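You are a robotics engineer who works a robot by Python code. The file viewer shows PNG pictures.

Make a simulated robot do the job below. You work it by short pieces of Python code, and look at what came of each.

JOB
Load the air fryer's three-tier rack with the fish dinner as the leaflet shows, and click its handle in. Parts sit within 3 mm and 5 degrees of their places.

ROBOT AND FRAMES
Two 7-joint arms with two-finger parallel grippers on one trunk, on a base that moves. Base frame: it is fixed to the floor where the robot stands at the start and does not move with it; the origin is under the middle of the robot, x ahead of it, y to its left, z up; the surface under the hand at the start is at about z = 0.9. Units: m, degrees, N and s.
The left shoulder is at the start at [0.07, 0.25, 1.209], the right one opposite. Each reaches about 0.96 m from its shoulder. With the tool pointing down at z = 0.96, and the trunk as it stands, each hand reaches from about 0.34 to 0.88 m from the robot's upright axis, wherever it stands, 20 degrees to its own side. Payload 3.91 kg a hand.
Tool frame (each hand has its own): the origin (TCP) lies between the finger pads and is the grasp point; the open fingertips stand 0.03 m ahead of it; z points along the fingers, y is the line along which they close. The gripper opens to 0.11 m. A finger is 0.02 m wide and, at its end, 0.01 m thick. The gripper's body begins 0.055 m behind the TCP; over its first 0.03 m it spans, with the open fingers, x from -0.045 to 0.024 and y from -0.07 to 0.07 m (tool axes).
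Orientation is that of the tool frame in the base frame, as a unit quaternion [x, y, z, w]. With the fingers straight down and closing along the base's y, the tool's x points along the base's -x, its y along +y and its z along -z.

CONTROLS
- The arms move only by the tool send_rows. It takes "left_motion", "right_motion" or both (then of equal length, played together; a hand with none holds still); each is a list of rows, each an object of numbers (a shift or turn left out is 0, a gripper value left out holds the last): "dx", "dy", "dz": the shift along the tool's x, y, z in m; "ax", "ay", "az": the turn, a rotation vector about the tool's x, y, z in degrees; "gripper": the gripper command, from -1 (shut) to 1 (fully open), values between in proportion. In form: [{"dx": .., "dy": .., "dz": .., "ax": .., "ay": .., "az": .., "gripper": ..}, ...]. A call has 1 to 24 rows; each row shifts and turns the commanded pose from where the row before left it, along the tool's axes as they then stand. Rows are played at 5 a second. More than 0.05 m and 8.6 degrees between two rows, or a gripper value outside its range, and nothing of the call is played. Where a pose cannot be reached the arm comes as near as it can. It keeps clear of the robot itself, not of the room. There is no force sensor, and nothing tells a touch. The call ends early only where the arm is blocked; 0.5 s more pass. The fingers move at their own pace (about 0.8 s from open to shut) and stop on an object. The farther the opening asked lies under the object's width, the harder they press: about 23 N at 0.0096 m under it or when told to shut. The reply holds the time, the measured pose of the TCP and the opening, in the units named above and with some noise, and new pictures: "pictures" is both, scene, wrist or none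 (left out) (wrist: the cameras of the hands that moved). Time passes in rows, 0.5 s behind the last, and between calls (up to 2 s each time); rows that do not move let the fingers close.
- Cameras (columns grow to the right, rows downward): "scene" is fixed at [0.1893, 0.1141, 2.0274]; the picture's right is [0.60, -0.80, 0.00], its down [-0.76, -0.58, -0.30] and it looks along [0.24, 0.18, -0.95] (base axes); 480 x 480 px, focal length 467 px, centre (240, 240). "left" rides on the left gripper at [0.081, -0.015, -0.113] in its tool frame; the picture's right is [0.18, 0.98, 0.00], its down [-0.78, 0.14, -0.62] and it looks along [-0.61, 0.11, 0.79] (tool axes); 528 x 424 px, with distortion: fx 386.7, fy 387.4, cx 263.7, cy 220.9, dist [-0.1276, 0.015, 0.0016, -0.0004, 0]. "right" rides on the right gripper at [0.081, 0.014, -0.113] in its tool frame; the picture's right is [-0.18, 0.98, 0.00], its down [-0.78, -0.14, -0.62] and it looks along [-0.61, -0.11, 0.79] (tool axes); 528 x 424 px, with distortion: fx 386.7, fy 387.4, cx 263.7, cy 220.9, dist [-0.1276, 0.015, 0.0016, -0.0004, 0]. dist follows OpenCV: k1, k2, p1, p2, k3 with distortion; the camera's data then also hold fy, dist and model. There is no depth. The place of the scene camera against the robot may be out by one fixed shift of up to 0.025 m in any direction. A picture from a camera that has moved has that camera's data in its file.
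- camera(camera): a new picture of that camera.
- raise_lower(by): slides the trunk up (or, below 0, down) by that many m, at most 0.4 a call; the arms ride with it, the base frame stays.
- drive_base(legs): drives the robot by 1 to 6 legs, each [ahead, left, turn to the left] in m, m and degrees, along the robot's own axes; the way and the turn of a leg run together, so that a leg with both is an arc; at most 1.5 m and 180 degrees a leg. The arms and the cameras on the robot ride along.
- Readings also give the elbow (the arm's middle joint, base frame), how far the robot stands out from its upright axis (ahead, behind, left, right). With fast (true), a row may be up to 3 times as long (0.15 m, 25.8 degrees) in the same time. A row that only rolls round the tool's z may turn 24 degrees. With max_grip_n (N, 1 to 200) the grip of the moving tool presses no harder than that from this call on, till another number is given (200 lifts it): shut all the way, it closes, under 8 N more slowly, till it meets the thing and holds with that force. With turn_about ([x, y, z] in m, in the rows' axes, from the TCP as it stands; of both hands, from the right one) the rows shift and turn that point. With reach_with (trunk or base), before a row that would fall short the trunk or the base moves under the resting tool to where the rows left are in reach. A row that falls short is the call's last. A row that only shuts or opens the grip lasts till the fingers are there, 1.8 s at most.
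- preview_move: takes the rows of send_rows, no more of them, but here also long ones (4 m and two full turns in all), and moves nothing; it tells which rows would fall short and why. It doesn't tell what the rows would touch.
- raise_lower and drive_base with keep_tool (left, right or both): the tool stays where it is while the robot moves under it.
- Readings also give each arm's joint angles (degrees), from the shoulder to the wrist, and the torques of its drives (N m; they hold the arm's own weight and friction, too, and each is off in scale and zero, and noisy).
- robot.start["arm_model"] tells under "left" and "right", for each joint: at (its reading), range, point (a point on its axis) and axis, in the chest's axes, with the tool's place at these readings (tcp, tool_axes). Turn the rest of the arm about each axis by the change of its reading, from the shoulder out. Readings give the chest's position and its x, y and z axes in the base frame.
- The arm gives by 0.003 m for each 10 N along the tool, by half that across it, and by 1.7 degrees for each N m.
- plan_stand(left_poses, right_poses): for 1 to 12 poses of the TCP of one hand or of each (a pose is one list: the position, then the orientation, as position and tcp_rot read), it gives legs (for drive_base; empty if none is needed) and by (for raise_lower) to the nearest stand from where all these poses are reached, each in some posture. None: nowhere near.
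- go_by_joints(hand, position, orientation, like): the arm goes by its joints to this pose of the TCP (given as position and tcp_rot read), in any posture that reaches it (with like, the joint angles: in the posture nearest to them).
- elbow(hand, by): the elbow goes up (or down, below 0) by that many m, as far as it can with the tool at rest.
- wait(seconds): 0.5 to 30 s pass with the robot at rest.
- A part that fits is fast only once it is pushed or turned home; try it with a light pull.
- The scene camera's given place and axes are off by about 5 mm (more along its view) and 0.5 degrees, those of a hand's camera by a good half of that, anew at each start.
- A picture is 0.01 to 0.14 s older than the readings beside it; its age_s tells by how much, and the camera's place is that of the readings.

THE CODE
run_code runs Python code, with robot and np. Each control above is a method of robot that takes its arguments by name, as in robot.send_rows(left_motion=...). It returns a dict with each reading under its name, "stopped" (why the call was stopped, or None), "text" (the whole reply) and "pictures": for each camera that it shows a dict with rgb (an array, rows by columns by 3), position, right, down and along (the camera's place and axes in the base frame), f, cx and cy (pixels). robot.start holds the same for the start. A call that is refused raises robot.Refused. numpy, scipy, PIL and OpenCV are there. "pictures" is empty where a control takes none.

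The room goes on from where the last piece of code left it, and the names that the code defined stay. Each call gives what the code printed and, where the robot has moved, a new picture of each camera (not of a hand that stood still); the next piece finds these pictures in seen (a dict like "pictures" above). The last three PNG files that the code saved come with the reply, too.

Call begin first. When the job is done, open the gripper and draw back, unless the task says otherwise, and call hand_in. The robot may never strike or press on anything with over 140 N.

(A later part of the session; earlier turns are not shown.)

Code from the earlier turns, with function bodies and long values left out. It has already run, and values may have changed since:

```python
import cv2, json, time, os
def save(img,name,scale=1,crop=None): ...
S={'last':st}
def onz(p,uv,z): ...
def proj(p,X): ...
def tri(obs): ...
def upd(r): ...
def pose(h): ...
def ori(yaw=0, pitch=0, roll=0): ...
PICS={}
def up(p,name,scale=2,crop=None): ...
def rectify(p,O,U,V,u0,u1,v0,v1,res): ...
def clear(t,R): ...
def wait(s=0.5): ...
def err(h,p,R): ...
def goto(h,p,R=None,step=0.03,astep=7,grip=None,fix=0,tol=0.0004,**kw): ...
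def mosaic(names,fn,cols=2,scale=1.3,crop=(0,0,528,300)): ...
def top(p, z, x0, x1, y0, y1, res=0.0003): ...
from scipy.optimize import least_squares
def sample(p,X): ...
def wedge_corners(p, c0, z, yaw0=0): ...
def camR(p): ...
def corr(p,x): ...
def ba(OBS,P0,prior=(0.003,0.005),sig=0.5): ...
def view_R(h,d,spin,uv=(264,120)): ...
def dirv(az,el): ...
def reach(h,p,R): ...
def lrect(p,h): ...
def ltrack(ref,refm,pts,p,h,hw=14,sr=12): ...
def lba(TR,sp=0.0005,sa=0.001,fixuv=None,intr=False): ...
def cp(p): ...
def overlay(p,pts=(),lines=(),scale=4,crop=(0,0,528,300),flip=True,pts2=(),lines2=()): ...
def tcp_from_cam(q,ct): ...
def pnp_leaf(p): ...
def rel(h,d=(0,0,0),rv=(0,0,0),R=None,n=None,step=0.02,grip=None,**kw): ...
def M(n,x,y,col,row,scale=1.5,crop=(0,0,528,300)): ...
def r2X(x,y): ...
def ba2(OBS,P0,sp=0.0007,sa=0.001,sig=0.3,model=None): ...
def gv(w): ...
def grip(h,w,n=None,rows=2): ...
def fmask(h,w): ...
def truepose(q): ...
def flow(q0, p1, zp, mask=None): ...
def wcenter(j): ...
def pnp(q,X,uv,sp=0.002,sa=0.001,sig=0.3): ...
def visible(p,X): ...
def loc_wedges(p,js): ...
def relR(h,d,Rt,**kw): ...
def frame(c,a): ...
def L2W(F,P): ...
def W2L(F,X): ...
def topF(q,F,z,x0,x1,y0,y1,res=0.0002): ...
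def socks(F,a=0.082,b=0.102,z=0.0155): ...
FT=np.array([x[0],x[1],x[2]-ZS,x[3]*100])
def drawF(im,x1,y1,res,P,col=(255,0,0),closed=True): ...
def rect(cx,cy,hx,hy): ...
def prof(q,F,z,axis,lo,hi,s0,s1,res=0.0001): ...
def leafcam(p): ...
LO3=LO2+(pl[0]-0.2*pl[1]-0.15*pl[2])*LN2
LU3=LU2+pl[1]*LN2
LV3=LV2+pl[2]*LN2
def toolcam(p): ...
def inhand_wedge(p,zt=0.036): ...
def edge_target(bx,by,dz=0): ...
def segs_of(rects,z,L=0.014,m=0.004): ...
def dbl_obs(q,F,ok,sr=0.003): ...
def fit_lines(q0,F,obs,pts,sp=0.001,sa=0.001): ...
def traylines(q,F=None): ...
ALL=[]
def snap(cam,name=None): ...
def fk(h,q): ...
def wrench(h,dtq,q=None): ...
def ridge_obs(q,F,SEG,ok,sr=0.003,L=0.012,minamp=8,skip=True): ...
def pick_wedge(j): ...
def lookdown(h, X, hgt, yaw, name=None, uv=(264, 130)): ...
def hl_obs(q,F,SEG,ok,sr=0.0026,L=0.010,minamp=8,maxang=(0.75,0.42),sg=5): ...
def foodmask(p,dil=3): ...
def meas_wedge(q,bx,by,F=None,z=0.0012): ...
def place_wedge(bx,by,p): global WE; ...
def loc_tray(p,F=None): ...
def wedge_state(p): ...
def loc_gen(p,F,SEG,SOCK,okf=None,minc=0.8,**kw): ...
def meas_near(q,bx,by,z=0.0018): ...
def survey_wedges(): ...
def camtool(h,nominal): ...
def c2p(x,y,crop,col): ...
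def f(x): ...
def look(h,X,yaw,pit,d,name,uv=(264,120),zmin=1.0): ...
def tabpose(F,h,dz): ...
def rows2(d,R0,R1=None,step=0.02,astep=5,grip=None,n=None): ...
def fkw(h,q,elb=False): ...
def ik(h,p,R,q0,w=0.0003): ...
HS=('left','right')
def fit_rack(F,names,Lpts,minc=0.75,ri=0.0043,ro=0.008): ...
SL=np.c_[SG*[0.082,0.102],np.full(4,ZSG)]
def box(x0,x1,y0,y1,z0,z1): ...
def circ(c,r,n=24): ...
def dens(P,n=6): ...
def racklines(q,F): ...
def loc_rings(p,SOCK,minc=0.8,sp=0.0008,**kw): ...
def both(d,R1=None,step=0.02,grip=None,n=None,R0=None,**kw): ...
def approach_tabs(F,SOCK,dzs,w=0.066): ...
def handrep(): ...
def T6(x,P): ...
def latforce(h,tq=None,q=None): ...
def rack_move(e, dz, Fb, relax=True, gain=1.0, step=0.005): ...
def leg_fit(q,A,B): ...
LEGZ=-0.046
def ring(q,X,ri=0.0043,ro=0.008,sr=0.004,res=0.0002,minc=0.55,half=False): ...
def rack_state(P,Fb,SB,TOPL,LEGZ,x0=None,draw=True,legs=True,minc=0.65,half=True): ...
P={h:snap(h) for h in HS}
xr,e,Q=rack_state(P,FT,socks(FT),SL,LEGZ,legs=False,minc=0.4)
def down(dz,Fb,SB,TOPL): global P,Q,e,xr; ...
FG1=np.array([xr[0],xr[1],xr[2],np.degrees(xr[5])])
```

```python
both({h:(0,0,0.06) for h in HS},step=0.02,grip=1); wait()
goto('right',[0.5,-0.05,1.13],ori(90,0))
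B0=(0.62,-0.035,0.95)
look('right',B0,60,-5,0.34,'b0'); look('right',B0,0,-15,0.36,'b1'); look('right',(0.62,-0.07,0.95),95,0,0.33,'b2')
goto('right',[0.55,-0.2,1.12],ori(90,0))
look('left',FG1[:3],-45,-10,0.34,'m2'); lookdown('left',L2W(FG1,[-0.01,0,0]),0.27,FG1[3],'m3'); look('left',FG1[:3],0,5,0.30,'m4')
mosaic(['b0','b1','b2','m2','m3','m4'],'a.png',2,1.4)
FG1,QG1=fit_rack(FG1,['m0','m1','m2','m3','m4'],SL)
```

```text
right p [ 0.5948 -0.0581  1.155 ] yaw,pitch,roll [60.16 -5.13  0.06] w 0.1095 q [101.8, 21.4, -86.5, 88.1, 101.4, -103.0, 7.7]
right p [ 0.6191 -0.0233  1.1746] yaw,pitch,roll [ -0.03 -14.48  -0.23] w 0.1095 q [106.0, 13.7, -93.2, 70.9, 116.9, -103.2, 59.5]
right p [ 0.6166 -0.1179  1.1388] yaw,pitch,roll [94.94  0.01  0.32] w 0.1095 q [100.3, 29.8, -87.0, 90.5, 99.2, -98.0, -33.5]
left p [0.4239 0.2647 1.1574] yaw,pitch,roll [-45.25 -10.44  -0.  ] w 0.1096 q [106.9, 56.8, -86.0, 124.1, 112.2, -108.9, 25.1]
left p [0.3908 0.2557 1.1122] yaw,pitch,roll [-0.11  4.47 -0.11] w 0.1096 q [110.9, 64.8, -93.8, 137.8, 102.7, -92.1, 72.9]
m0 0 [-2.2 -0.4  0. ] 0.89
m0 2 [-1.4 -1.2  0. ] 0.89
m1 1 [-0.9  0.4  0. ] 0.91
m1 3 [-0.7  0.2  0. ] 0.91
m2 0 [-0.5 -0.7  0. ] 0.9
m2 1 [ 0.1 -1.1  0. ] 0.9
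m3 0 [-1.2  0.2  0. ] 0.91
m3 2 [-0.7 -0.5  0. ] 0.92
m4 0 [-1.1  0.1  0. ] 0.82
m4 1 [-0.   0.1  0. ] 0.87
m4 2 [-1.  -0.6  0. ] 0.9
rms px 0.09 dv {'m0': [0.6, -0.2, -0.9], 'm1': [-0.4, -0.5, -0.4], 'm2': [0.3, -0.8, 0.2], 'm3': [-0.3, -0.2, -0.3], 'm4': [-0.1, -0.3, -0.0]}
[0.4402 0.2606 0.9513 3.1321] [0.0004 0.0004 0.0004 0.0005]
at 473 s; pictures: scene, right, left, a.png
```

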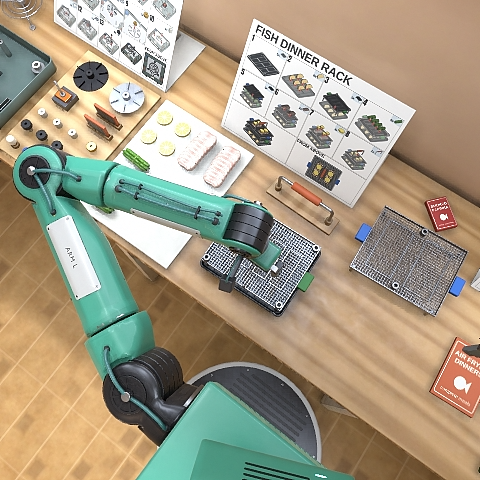

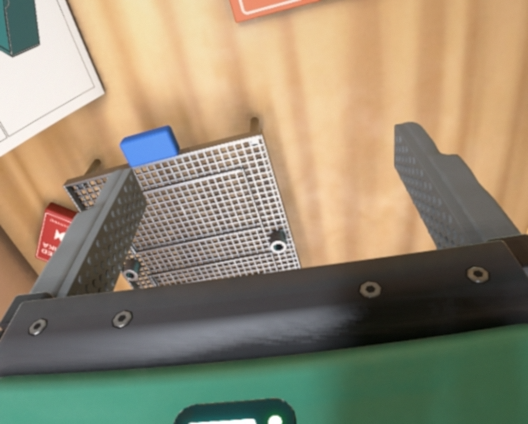

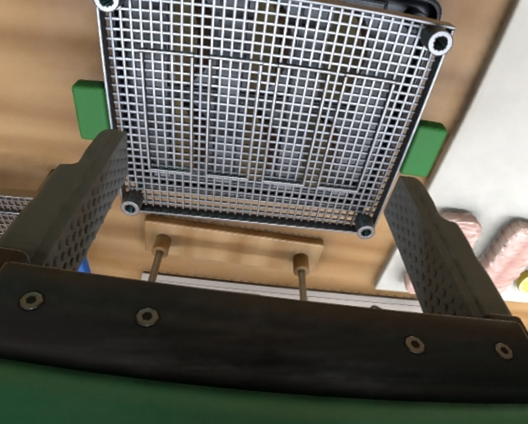

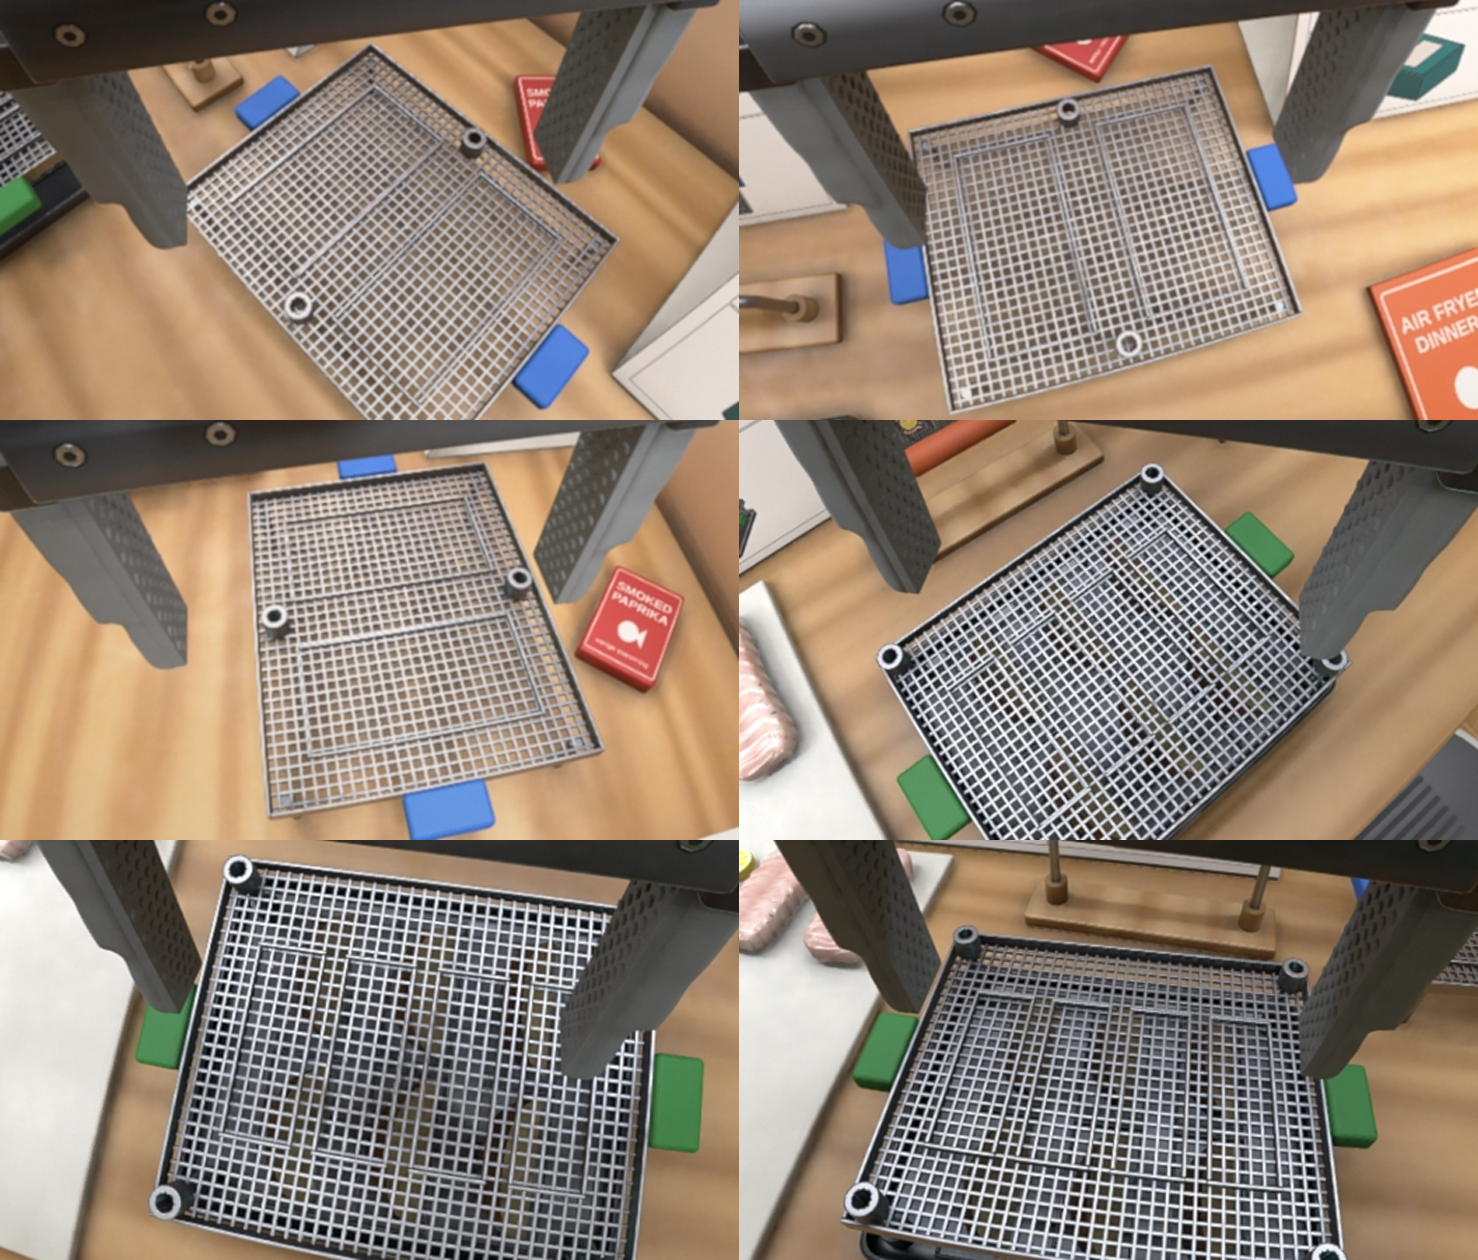

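```python
ims=[]
for n in ('m3','m4'):
    im=topF(QG1[n],FG1,0.0015,-0.06,0.06,-0.1,0.1,0.00014).copy()[:855,:1425]
    for by in (-1.5,-0.5,0.5,1.5):
        r=rect(0,by*0.046,0.047,0.017)
        for c in r: cv2.circle(im,(int((0.1-c[1])/0.00014),int((0.06-c[0])/0.00014)),3,(255,0,0),-1)
    ims.append(im)
save(ims[0],'a.png'); save(ims[1],'b.png')
```

```text
at 473 s; pictures: a.png, b.png
```

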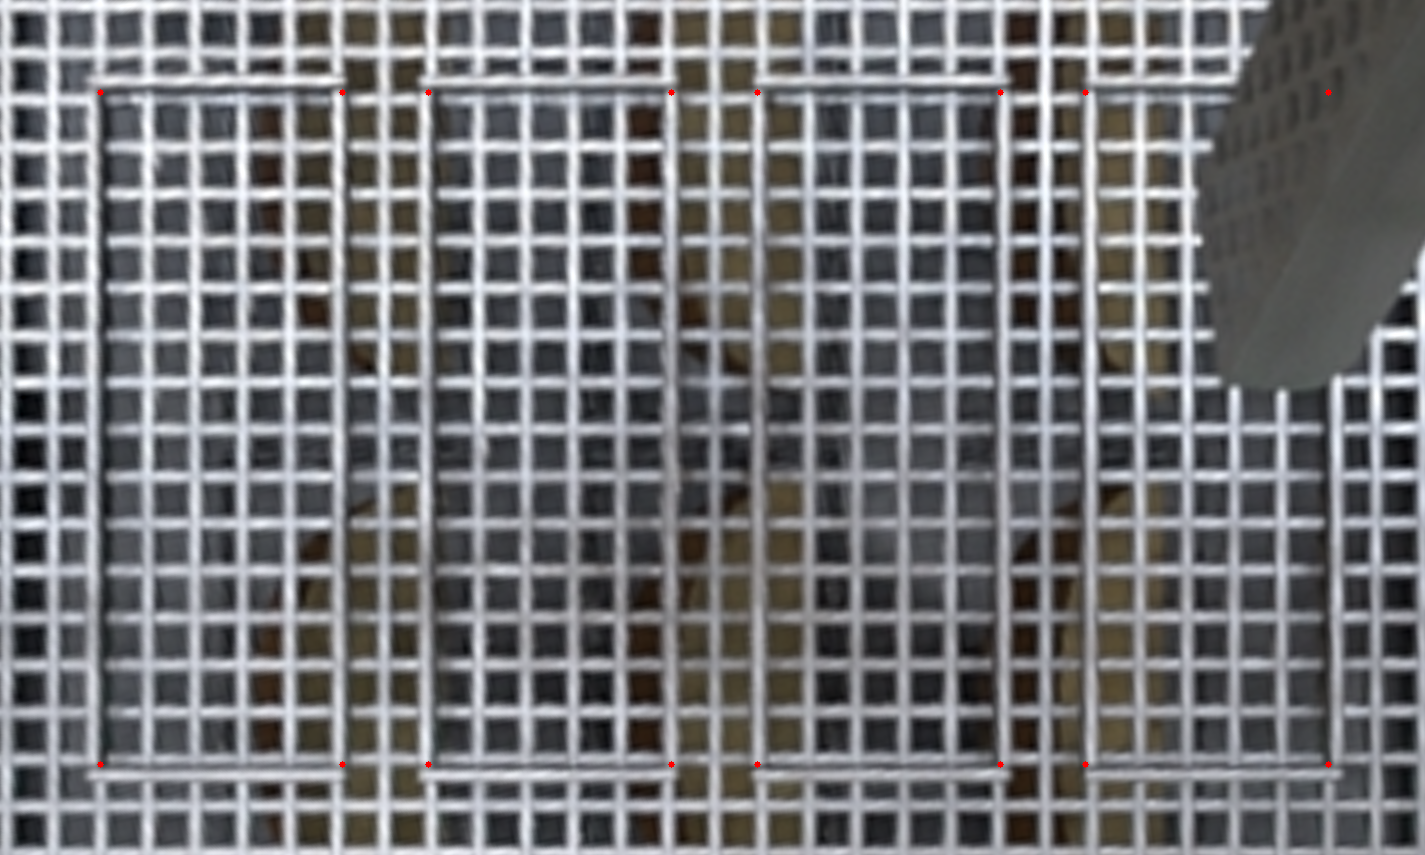

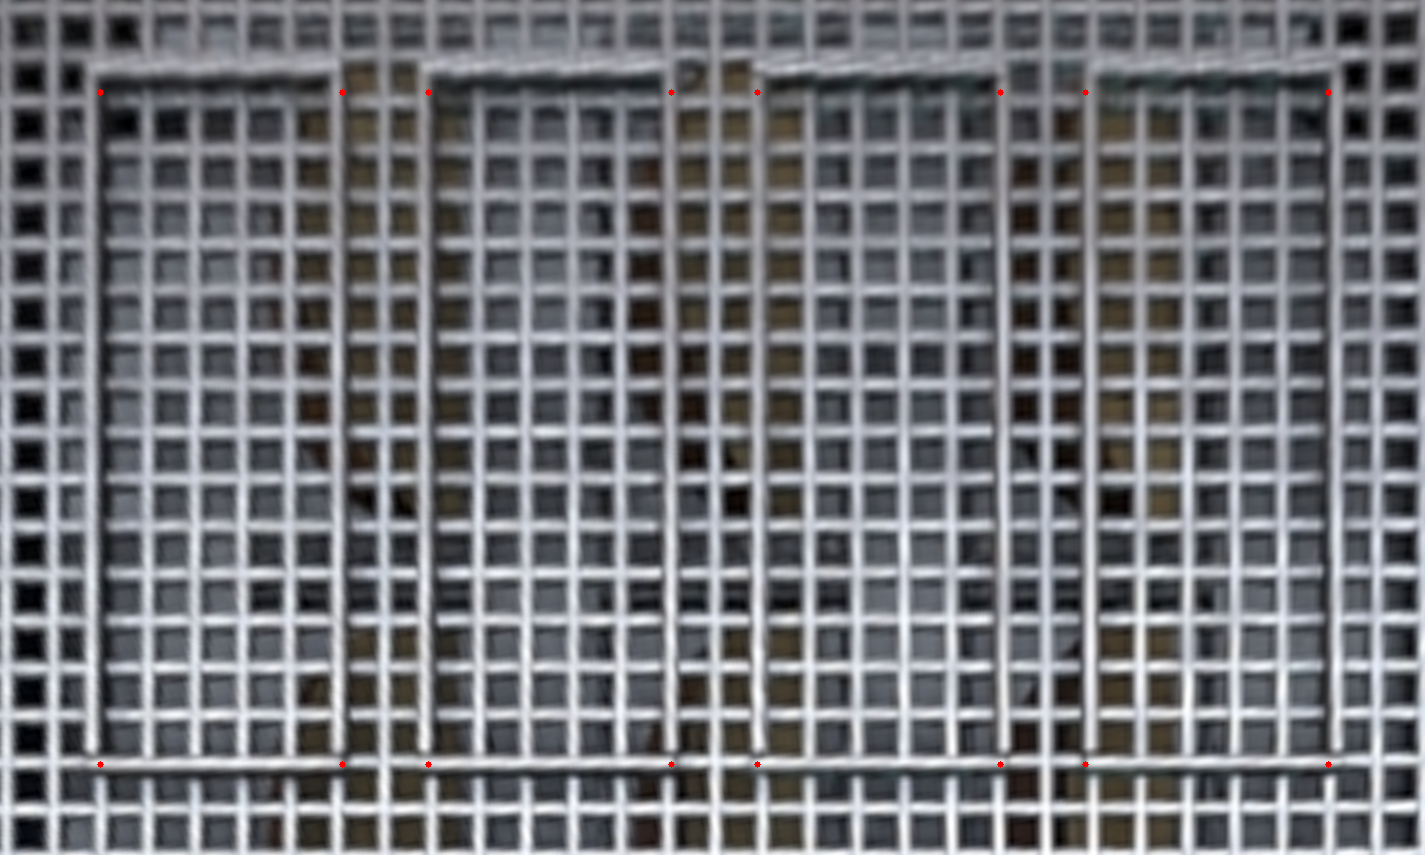

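```python
goto('left',[0.42,0.5,1.12],ori(0,0),grip=1)
BN=(0.382,0.683,0.925)
look('left',BN,0,-15,0.28,'n0'); look('left',BN,-90,-15,0.27,'n1'); look('left',BN,-45,5,0.27,'n2'); look('left',(0.39,0.68,0.925),60,15,0.25,'n3')
mosaic([n for n in ['n0','n1','n2','n3'] if n in PICS],'a.png',2,1.5)
ims=[top(cp(n),0.925,0.28,0.49,0.62,0.75,0.0002)[:1050,:650] for n in ('n0','n1')]
save(np.hstack(ims),'b.png')
```

```text
left p [0.3896 0.677  1.0717] yaw,pitch,roll [ -0.02 -15.17  -0.12] w 0.1096 q [98.1, 92.9, -90.2, 92.2, 89.7, -112.9, -0.9]
left p [0.378  0.6712 1.0597] yaw,pitch,roll [-90.07 -15.27  -0.5 ] w 0.1096 q [92.2, 101.6, -85.3, 108.5, 76.5, -98.4, -85.0]
left p [0.3523 0.7072 1.0563] yaw,pitch,roll [-44.96   5.49  -0.08] w 0.1096 q [96.7, 106.0, -87.9, 96.8, 93.7, -95.5, -53.8]
left p [0.3694 0.6382 1.0307] yaw,pitch,roll [59.77 15.26  0.25] w 0.1096 q [92.5, 106.6, -88.5, 116.7, 76.7, -88.5, 69.7]
at 489 s; pictures: scene, left, a.png, b.png
```

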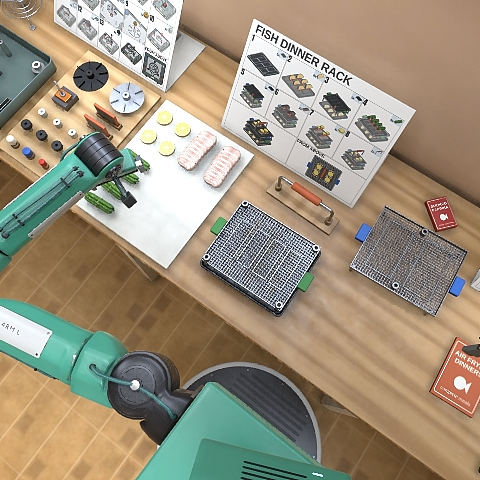

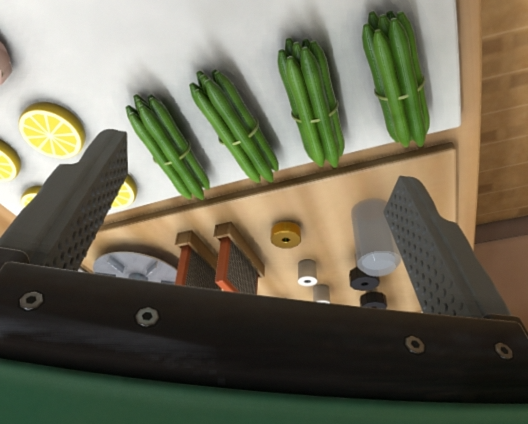

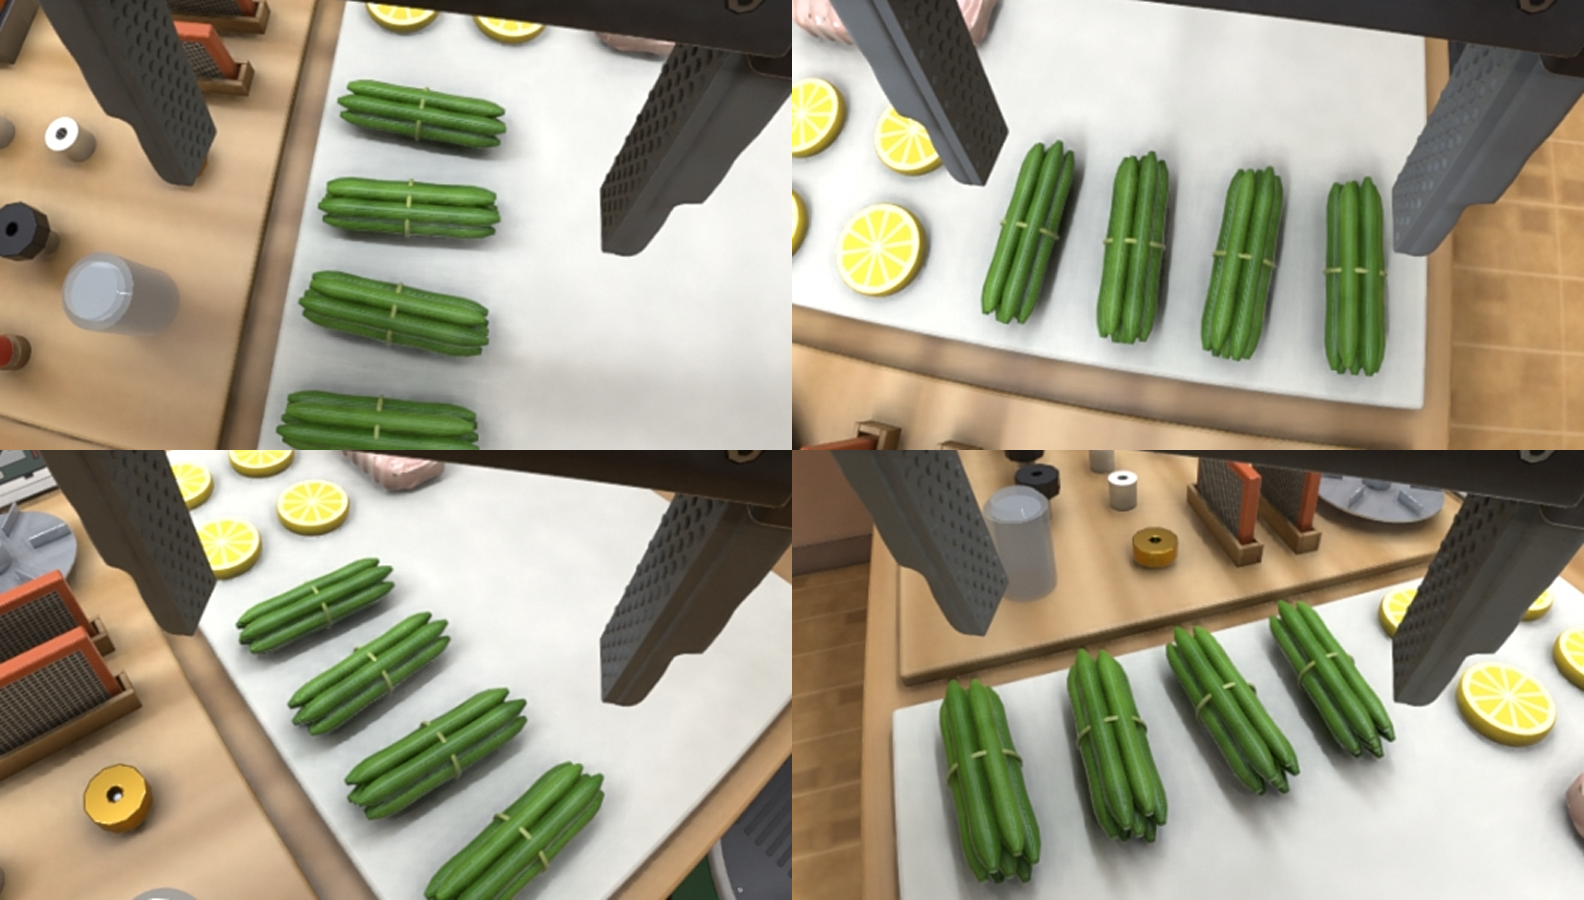

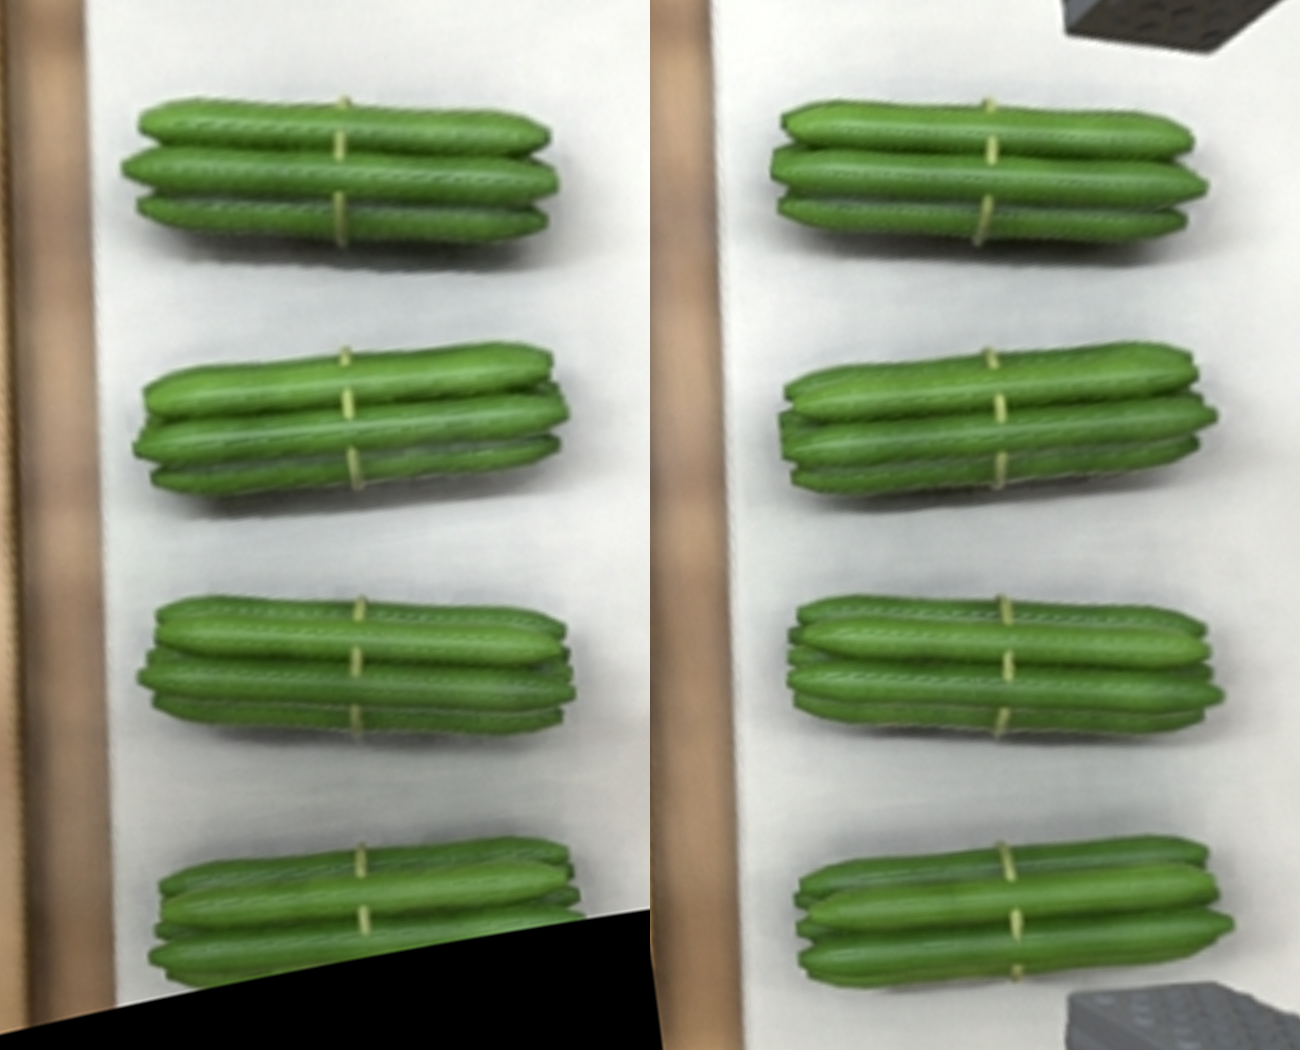

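```python
def tie(q,X,yaw,sr=0.003,res=0.0001):
    # short pale segment across the bundle's top, near X; yaw = direction of the bundle's long axis
    c,U,V=frame(X,yaw); n=45; k=int(sr/res); g=np.arange(-n-k,n+k+1)*res
    im=sample(q,c+g[:,None,None]*U+g[None,:,None]*V)
    if np.isnan(im).any(): return None
    a=(im[...,0]).astype(np.float32); gg=np.arange(-n,n+1)*res; gx,gy=np.meshgrid(gg,gg,indexing='ij')
    T=cv2.GaussianBlur(((np.abs(gx)<0.001)&(np.abs(gy)<0.0026)).astype(np.float32),(0,0),4)
    cc=cv2.matchTemplate(a,T,cv2.TM_CCOEFF_NORMED); i,j=np.unravel_index(cc.argmax(),cc.shape)
    if cc.max()<0.55 or not(0<i<2*k and 0<j<2*k): return None
    return c+(i-k)*res*U+(j-k)*res*V,cc.max()
def r2(x,y,col): return np.array([0.49-y*0.0002,0.75-(x-650*col)*0.0002,0.925])
BT=[];O=[]
for j,(a,b,yw) in enumerate([((340,146),(992,150),87.5),((349,404),(1001,408),96),((356,661),(1008,665),88.5),((364,919),(1016,924),94)]):
    X,e_=tri([(cp('n0'),proj(cp('n0'),r2(*a,0))[0]),(cp('n1'),proj(cp('n1'),r2(*b,1))[0])]); print(X,e_)
    for it in range(1):
        X[2]=0.935 if True else X[2]
        X[:2]=(onz(cp('n0'),proj(cp('n0'),r2(*a,0)),X[2])[0][:2]+onz(cp('n1'),proj(cp('n1'),r2(*b,1)),X[2])[0][:2])/2
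    BT.append(X)
    for n in ('n0','n1','n2','n3'):
        r=tie(cp(n),X,yw)
        if r is not None: O.append((n,j,proj(cp(n),r[0])[0])); print(' ',n,((r[0]-X)*1000).round(1),round(r[1],2))
x,sd,QN=ba2(O,np.array(BT)); BT=x.reshape(4,3); print(BT,sd[:3])
q4=leafcam(PICS['p4'])
A=rectify(q4,LO3,LU3,LV3,0.315,0.405,0.21,0.272,0.00006); save(np.clip(255*((A/255.)*1.25)**0.8,0,255).astype(np.uint8),'a.png')
```

```text
[0.4593 0.6819 0.9276] [array([ 0.2, -0.3]), array([0.4, 0.2])]
  n0 [ 0.9 -0.8  0. ] 0.56
  n1 [0.3 1.  0. ] 0.6
  n2 [ 0.8 -0.2  0. ] 0.67
  n3 [ 0.4 -0.8  0. ] 0.71
[0.4082 0.6801 0.9277] [array([ 0.2, -0.4]), array([0.4, 0.3])]
  n0 [-0.5 -0.7  0. ] 0.6
  n1 [-0.3  1.1  0. ] 0.67
  n2 [ 0.7 -0.1  0. ] 0.68
  n3 [ 0.3 -0.7  0. ] 0.75
[0.3574 0.6787 0.9277] [array([ 0.2, -0.4]), array([0.4, 0.3])]
  n0 [-0.9 -0.9  0. ] 0.67
  n1 [-0.8  1.   0. ] 0.71
  n2 [-0.1 -0.4  0. ] 0.57
  n3 [-0.  -0.8  0. ] 0.73
[0.3062 0.6772 0.928 ] [array([ 0.3, -0.5]), array([0.5, 0.3])]
  n1 [-0.2  0.9  0. ] 0.77
  n2 [ 0.2 -0.5  0. ] 0.7
  n3 [ 0.3 -0.8  0. ] 0.76
rms px 0.182 dv {'n0': [0.4, 0.3, 0.7], 'n1': [0.1, 1.1, 0.1], 'n2': [-0.0, -0.4, -0.1], 'n3': [0.3, 0.1, -0.4]}
[[0.4573 0.682  0.9344]
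 [0.4069 0.6804 0.9346]
 [0.3568 0.6789 0.9346]
 [0.3074 0.6773 0.9346]] [0.0007 0.0005 0.0011]
24 [ 0.0005  0.0009  0.0002  0.0007 -0.0012  0.0012]
at 489 s; pictures: a.png
```

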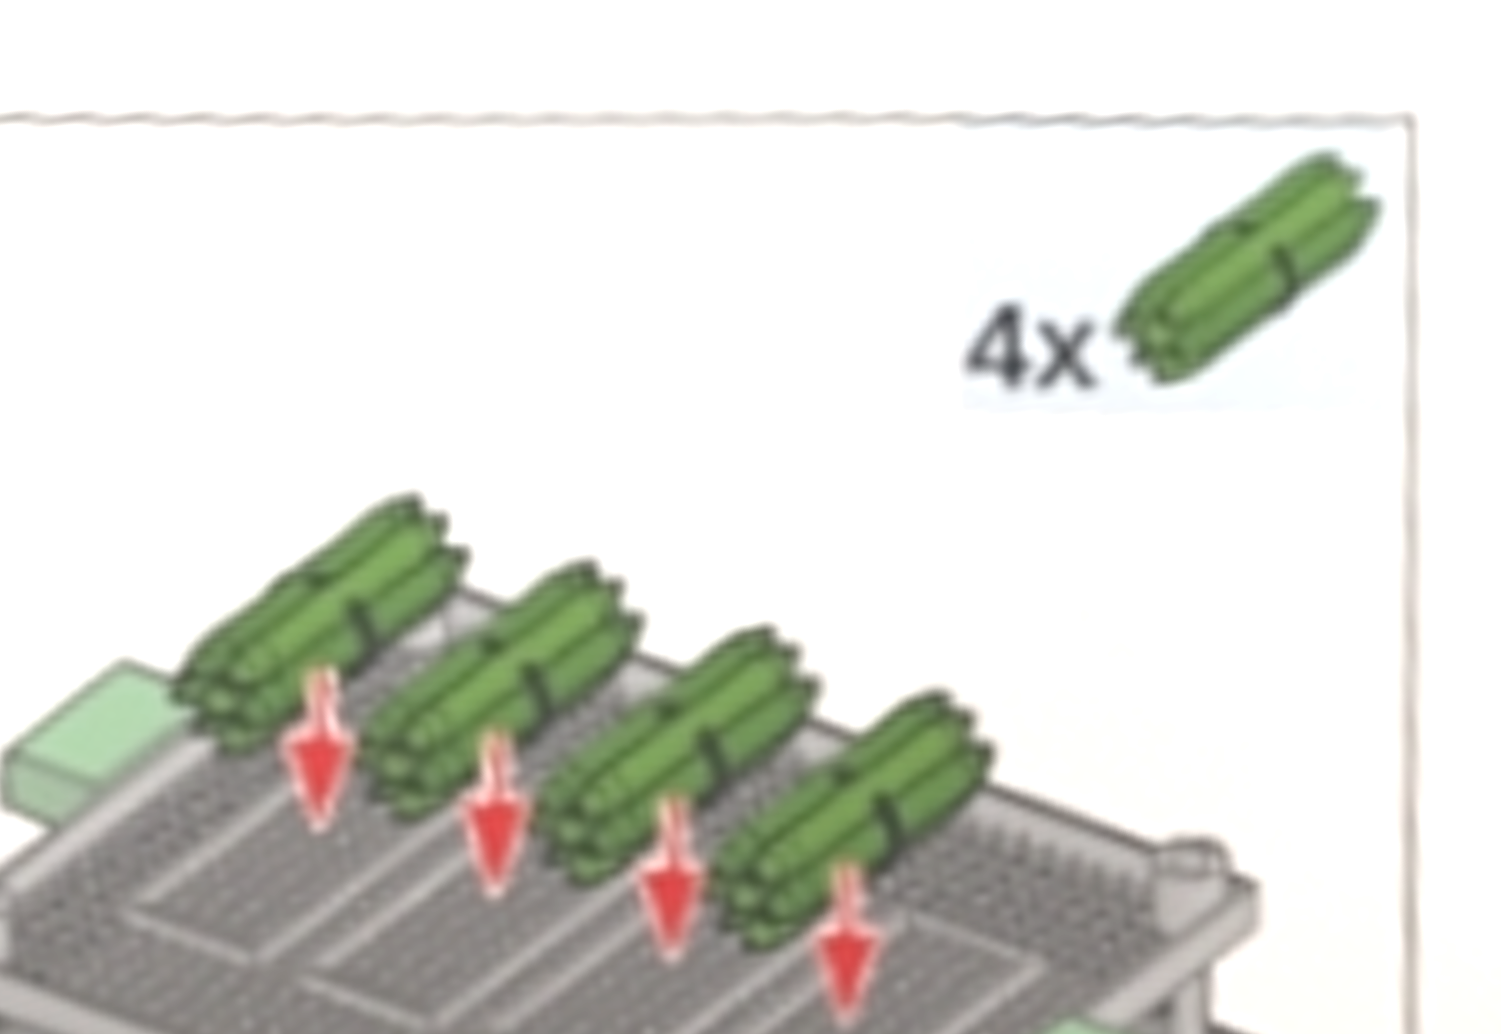

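```python
def mesh_obs(q,F,ok,px=0.0066,py=0.0066,zm=0.001,avoid=(),xs=None,ys=None,mincon=0.25,cells=2):
    out=[]; n=8*cells; g=(np.arange(n)+0.5)/n*cells-cells/2; cam=W2L(F,q['position'])
    for i in range(-12,13,2):
        for j in range(-14,15,2):
            cx,cy=(i+0.5)*px,(j+0.5)*py
            if abs(cx)>0.078 or abs(cy)>0.09: continue
            if np.hypot(cx-cam[0],cy-cam[1])/cam[2]>0.9: continue
            if any(abs(cx-a)<hx+px*cells/2+0.003 and abs(cy-b)<hy+py*cells/2+0.003 and not(abs(cx-a)<hx-px*cells/2-0.003 and abs(cy-b)<hy-py*cells/2-0.003) for a,b,hx,hy in avoid): continue
            P=np.stack(np.meshgrid(cx+g*px,cy+g*py,indexing='ij')+(np.full((n,n),zm),),-1); Wp=L2W(F,P)
            uv=np.round(proj(q,Wp[::3,::3].reshape(-1,3))).astype(int)
            if (uv<0).any() or (uv[:,0]>527).any() or (uv[:,1]>423).any() or not ok[uv[:,1],uv[:,0]].all(): continue
            v=sample(q,Wp)[...,2]; v=v-v.mean()
            ax=(v.mean(1)*np.exp(2j*np.pi*P[:,0,0]/px)).mean(); ay=(v.mean(0)*np.exp(2j*np.pi*P[0,:,1]/py)).mean()
            if min(abs(ax),abs(ay))<mincon*v.std() or v.std()<12: continue
            d=np.array([np.angle(ax)*px,np.angle(ay)*py,0])/(2*np.pi); c=np.array([cx,cy,zm])
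            out.append((c,d,proj(q,L2W(F,c+d))[0]))
    return out
GBAYS=[(0,by*0.046,0.048,0.017) for by in (-1.5,-0.5,0.5,1.5)]
rows_=[];rhs=[]
for n in ('m0','m1','m2','m3','m4'):
    q=QG1[n]; o=mesh_obs(q,FG1,fmask(q['hand'],q['width'])>0,avoid=GBAYS); cam=W2L(FG1,q['position'])
    c=np.array([a[0] for a in o]); d=np.array([a[1] for a in o]); print(n,len(o),(d.mean(0)*1000).round(2),(d.std(0)*1000).round(2))
    for ci,di in zip(c,d):
        t=(ci-cam)[:2]/cam[2]
        rows_+=[[1,0,ci[0],0,t[0]],[0,1,0,ci[1],t[1]]]; rhs+=[di[0],di[1]]
sol=np.linalg.lstsq(np.array(rows_),np.array(rhs),rcond=None)[0]; print(sol, np.std(np.array(rows_)@sol-rhs))
```

```text
m0 5 [-0.01  0.13  0.  ] [0.02 0.03 0.  ]
m1 10 [ 0.05 -0.22  0.  ] [0.03 0.04 0.  ]
m2 70 [-0.04 -0.17  0.  ] [0.09 0.28 0.  ]
m3 65 [0.05 0.03 0.  ] [0.1 0.2 0. ]
m4 72 [ 0.13 -0.04  0.  ] [0.27 0.32 0.  ]
[ 0.     -0.0001  0.0017  0.0045  0.0002] 0.00010954652341149492
at 489 s; pictures: none, as the robot has not moved
```

```python
MPX,MPY,MZ=0.006611,0.00663,0.0012
def greymask(p):
    im=cv2.GaussianBlur(p['rgb'],(0,0),0.8).astype(int); mx=cv2.dilate(im.min(-1).astype(np.uint8),np.ones((9,9)))
    return mx
def colmask(p):
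    im=p['rgb'].astype(np.float32); R_,G_,B_=im[...,0],im[...,1],im[...,2]
    m=((G_-np.maximum(R_,B_)>8)|(R_-B_>22)).astype(np.uint8)
    return cv2.dilate(cv2.morphologyEx(m,cv2.MORPH_OPEN,np.ones((13,13))),np.ones((5,5)))>0
def loc_mesh(p,F,bays):
    q0=cp(p); ok=(fmask(p['hand'],p['width'])>0)&~colmask(p); q=q0
    for it in range(2):
        o=mesh_obs(q,F,ok,MPX,MPY,MZ,avoid=bays)
        if len(o)<3: q=dict(q0); q['info']='no mesh'; return q
        X=L2W(F,np.array([a[0] for a in o])); uv=np.array([a[2] for a in o])
        s=least_squares(lambda x:np.r_[((proj(corr(q0,x),X)-uv)/0.3).ravel(),x[:3]/0.0008,x[3:]/0.001],np.zeros(6),loss='cauchy',f_scale=1.5,x_scale=0.001)
        q=corr(q0,s.x)
    q['info']=f'mesh {len(o)} med {np.median(np.abs(s.fun[:-6])):.2f} shift {(s.x[:3]*1000).round(1)}'; return q
BYAW=[87.6,96.0,88.3,94.2]; BLEFT=[0,1,2,3]
def loc_ties(p,js):
    q=cp(p); X=[];uv=[]
    for j in js:
        u=proj(q,BT[j])[0]
        if not(10<u[0]<518 and 10<u[1]<280): continue
        r=tie(q,BT[j],BYAW[j],sr=0.0035)
        if r is not None: X.append(BT[j]);uv.append(proj(q,r[0])[0])
    if not X: q=dict(q); q['n']=0; return q
    q=pnp(q,np.array(X),np.array(uv),sp=0.0008); q['n']=len(X); return q
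def fused(p,q):
    tp,tR=truepose(q); return tp,tR
def pick_bean(j):
    c_=BT[j]; R=ori(BYAW[j],0); zg=0.9403+0.007
    tp=pose('left')[0]
    if tp[2]<1.02: goto('left',[tp[0],tp[1],1.03])
    t=np.array([c_[0],c_[1],1.01]); assert reach('left',t,R)
    goto('left',t,R,grip=gv(0.038))
    for z in (0.978,0.957,zg,None):
        p=snap('left'); q=loc_ties(p,BLEFT); tp,tR=truepose(q); print('  at',q['n'],((tp-[c_[0],c_[1],zg])*1000).round(1),((p['tcp'][0]-[c_[0],c_[1],zg])*1000).round(1),p['tq'])
        if z is None: break
        assert np.abs(tp-c_)[:2].max()<(0.006 if z>0.97 else 0.003)
        relR('left',np.array([c_[0],c_[1],z])-tp,R,step=0.01); wait()
    z0=(tp[2]+p['tcp'][0][2])/2
    w=grip('left',0,8,3); wait(); print('closed',w)
    assert 0.02<w<0.031
    pc=snap('left'); z0=(z0+(truepose(cp(pc))[0][2]+pc['tcp'][0][2])/2)/2
    rel('left',(0,0,0.03),n=6); wait(); p=snap('left')
    zt=z0-0.9346; r=tie(toolcam(p),[0,0,zt],0,sr=0.004); print('lifted',p['width'],zt,r)
    BLEFT.remove(j); return p,r[0]
p,BE=pick_bean(0); mosaic(ALL[-3:],'a.png',3,2,(130,20,400,290))
```

```text
at 3 [ 0.8  1.  64.2] [ 1.5  1.8 63.2] [8.55, 0.12, 9.96, 0.49, -0.1, -0.12, 0.04]
  at 3 [-0.2 -1.7 31. ] [-1.  -0.6 29.3] [9.19, 1.16, 9.9, 0.32, -0.07, -0.15, 0.04]
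  at 3 [-0.5  1.1  9.5] [-0.6  2.1  8.5] [9.24, 1.62, 9.74, 0.14, -0.04, -0.14, 0.03]
  at 2 [ 1.3 -1.3 -1. ] [ 2.5 -0.4 -2.6] [9.24, 1.72, 9.78, 0.45, -0.07, -0.12, 0.05]
closed 0.0259
lifted 0.0259 0.010497268189886166 (array([-0.0001,  0.0001,  0.0105]), np.float32(0.6666718))
at 499 s; pictures: scene, left, a.png
```

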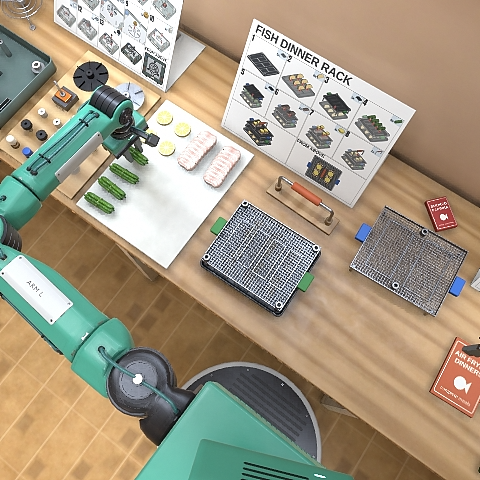

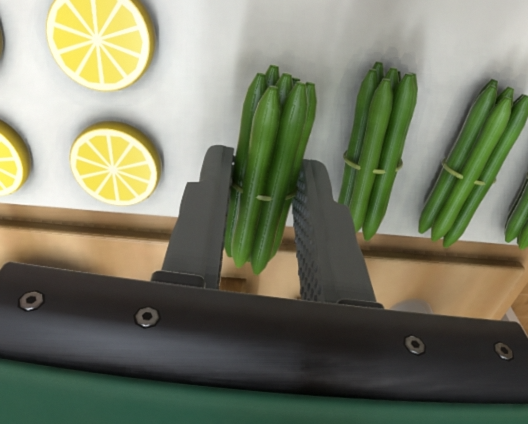

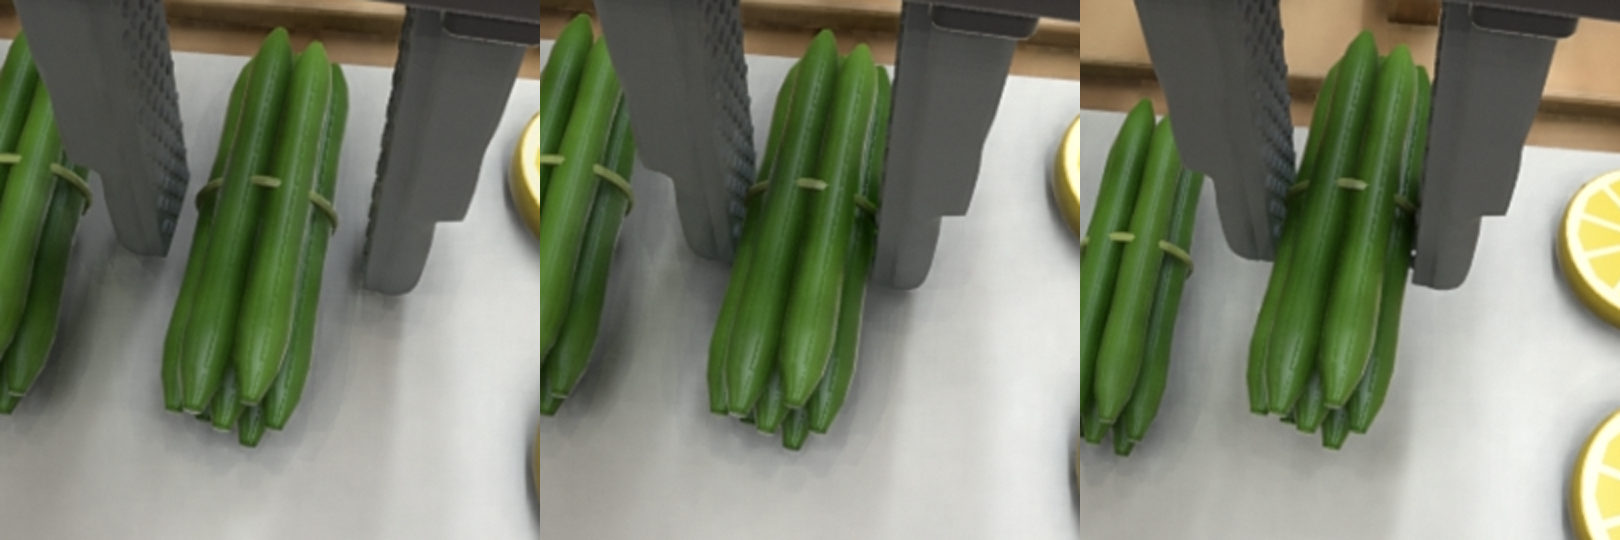

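```python
def held_state(p,F,bays,E):
    q=loc_mesh(p,F,bays); tp,tR=truepose(q); X=tp+tR.apply(E)
    ax=tR.apply([-1,0,0]); yaw=np.degrees(np.arctan2(ax[1],ax[0]))-F[3]
    print(q['info'],'pt',(W2L(F,X)*1000).round(1),'yaw',round(yaw,2),'dz read',round(1000*(p['tcp'][0][2]-tp[2]),1),'w',p['width'],'tq',p['tq'])
    return q,X
def place_held(F,bays,E,tgt,R,zc,wopen,hs=(0.022,0.006),zr=0.0003):
    # E: marker in the tool frame; tgt: where it belongs (rack frame); zc: TCP height for the carry
    w0=S['last']['left_gripper_width']
    tp=pose('left')[0]; goto('left',[tp[0],tp[1],zc],step=0.015)
    tg=lambda dz: L2W(F,np.array(tgt)+[0,0,dz])
    t=tg(0)-R.apply(E); t[2]=zc; assert reach('left',t,R)
    goto('left',t,R,step=0.02,astep=4); p=snap('left'); q,X=held_state(p,F,bays,E); assert abs(p['width']-w0)<0.001
    relR('left',tg(hs[0])-X,R,step=0.01); wait(); p=snap('left'); q,X=held_state(p,F,bays,E)
    for dz in list(hs[1:]):
        rel('left',tg(dz)-X,step=0.006); wait(); p=snap('left'); q,X=held_state(p,F,bays,E)
    for k in range(4):
        d=tg(0.003)-X
        if np.abs(d[:2]).max()<0.0006 and k>0: break
        rel('left',d); wait(); p=snap('left'); q,X=held_state(p,F,bays,E)
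    for k in range(3):
        d=tg(zr)-X
        if d[2]>-0.0006: break
        rel('left',d*[0.5,0.5,1] if k==0 else d*[0,0,1]); wait(); z0=X[2]; p=snap('left'); q,X=held_state(p,F,bays,E)
        if k>0 and z0-X[2]<0.0002: break
    return p,q,X
TIEZ=MZ+0.0222
RB=ori(FG1[3],0)
p,q,X=place_held(FG1,GBAYS,BE,[0,-0.069,TIEZ],RB,1.035,0.034)
up(p,'a.png',3,(100,0,420,290))
```

```text
mesh 23 med 0.24 shift [-0.3 -0.8 -0.5] pt [ -0.9 -69.   73.6] yaw 0.38 dz read -0.1 w 0.0259 tq [16.73, -0.38, 8.66, 0.39, -0.02, -0.13, 0.08]
mesh 16 med 0.22 shift [-0.9 -0.2  0.1] pt [  1.2 -68.1  45.4] yaw -0.17 dz read 0.5 w 0.0259 tq [16.7, -0.01, 8.5, 0.62, -0.06, -0.12, 0.06]
mesh 12 med 0.28 shift [ 0.7 -1.6 -0.1] pt [ -0.7 -69.6  30.3] yaw -0.21 dz read -0.1 w 0.0259 tq [16.77, 0.28, 8.66, 0.83, -0.05, -0.13, 0.04]
mesh 11 med 0.22 shift [-0.1 -1.1 -0.2] pt [  0.8 -68.1  26.2] yaw -0.12 dz read -0.8 w 0.0259 tq [16.88, -0.01, 8.44, 0.88, -0.01, -0.12, 0.03]
mesh 12 med 0.29 shift [-0.1 -1.4  0.2] pt [ -0.4 -68.4  26.3] yaw -0.19 dz read 0.3 w 0.0259 tq [16.27, -0.03, 8.32, 0.75, -0.03, -0.14, 0.06]
mesh 11 med 0.29 shift [-0.3  0.  -1. ] pt [ -0.8 -69.5  25.4] yaw -0.21 dz read -0.2 w 0.0259 tq [15.18, -0.59, 7.19, 0.74, -0.15, 0.1, 0.06]
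mesh 11 med 0.35 shift [ 0.1 -0.7 -1.2] pt [ -0.8 -69.8  24.8] yaw -0.26 dz read -0.1 w 0.0257 tq [14.01, -0.37, 6.21, 0.69, -0.14, 0.22, 0.07]
mesh 11 med 0.39 shift [ 0.2 -0.2  0.2] pt [ -0.7 -69.7  24.7] yaw -0.19 dz read 0.0 w 0.0257 tq [12.85, 0.09, 4.75, 0.24, -0.42, -0.16, 0.06]
at 516 s; pictures: scene, left, a.png
```

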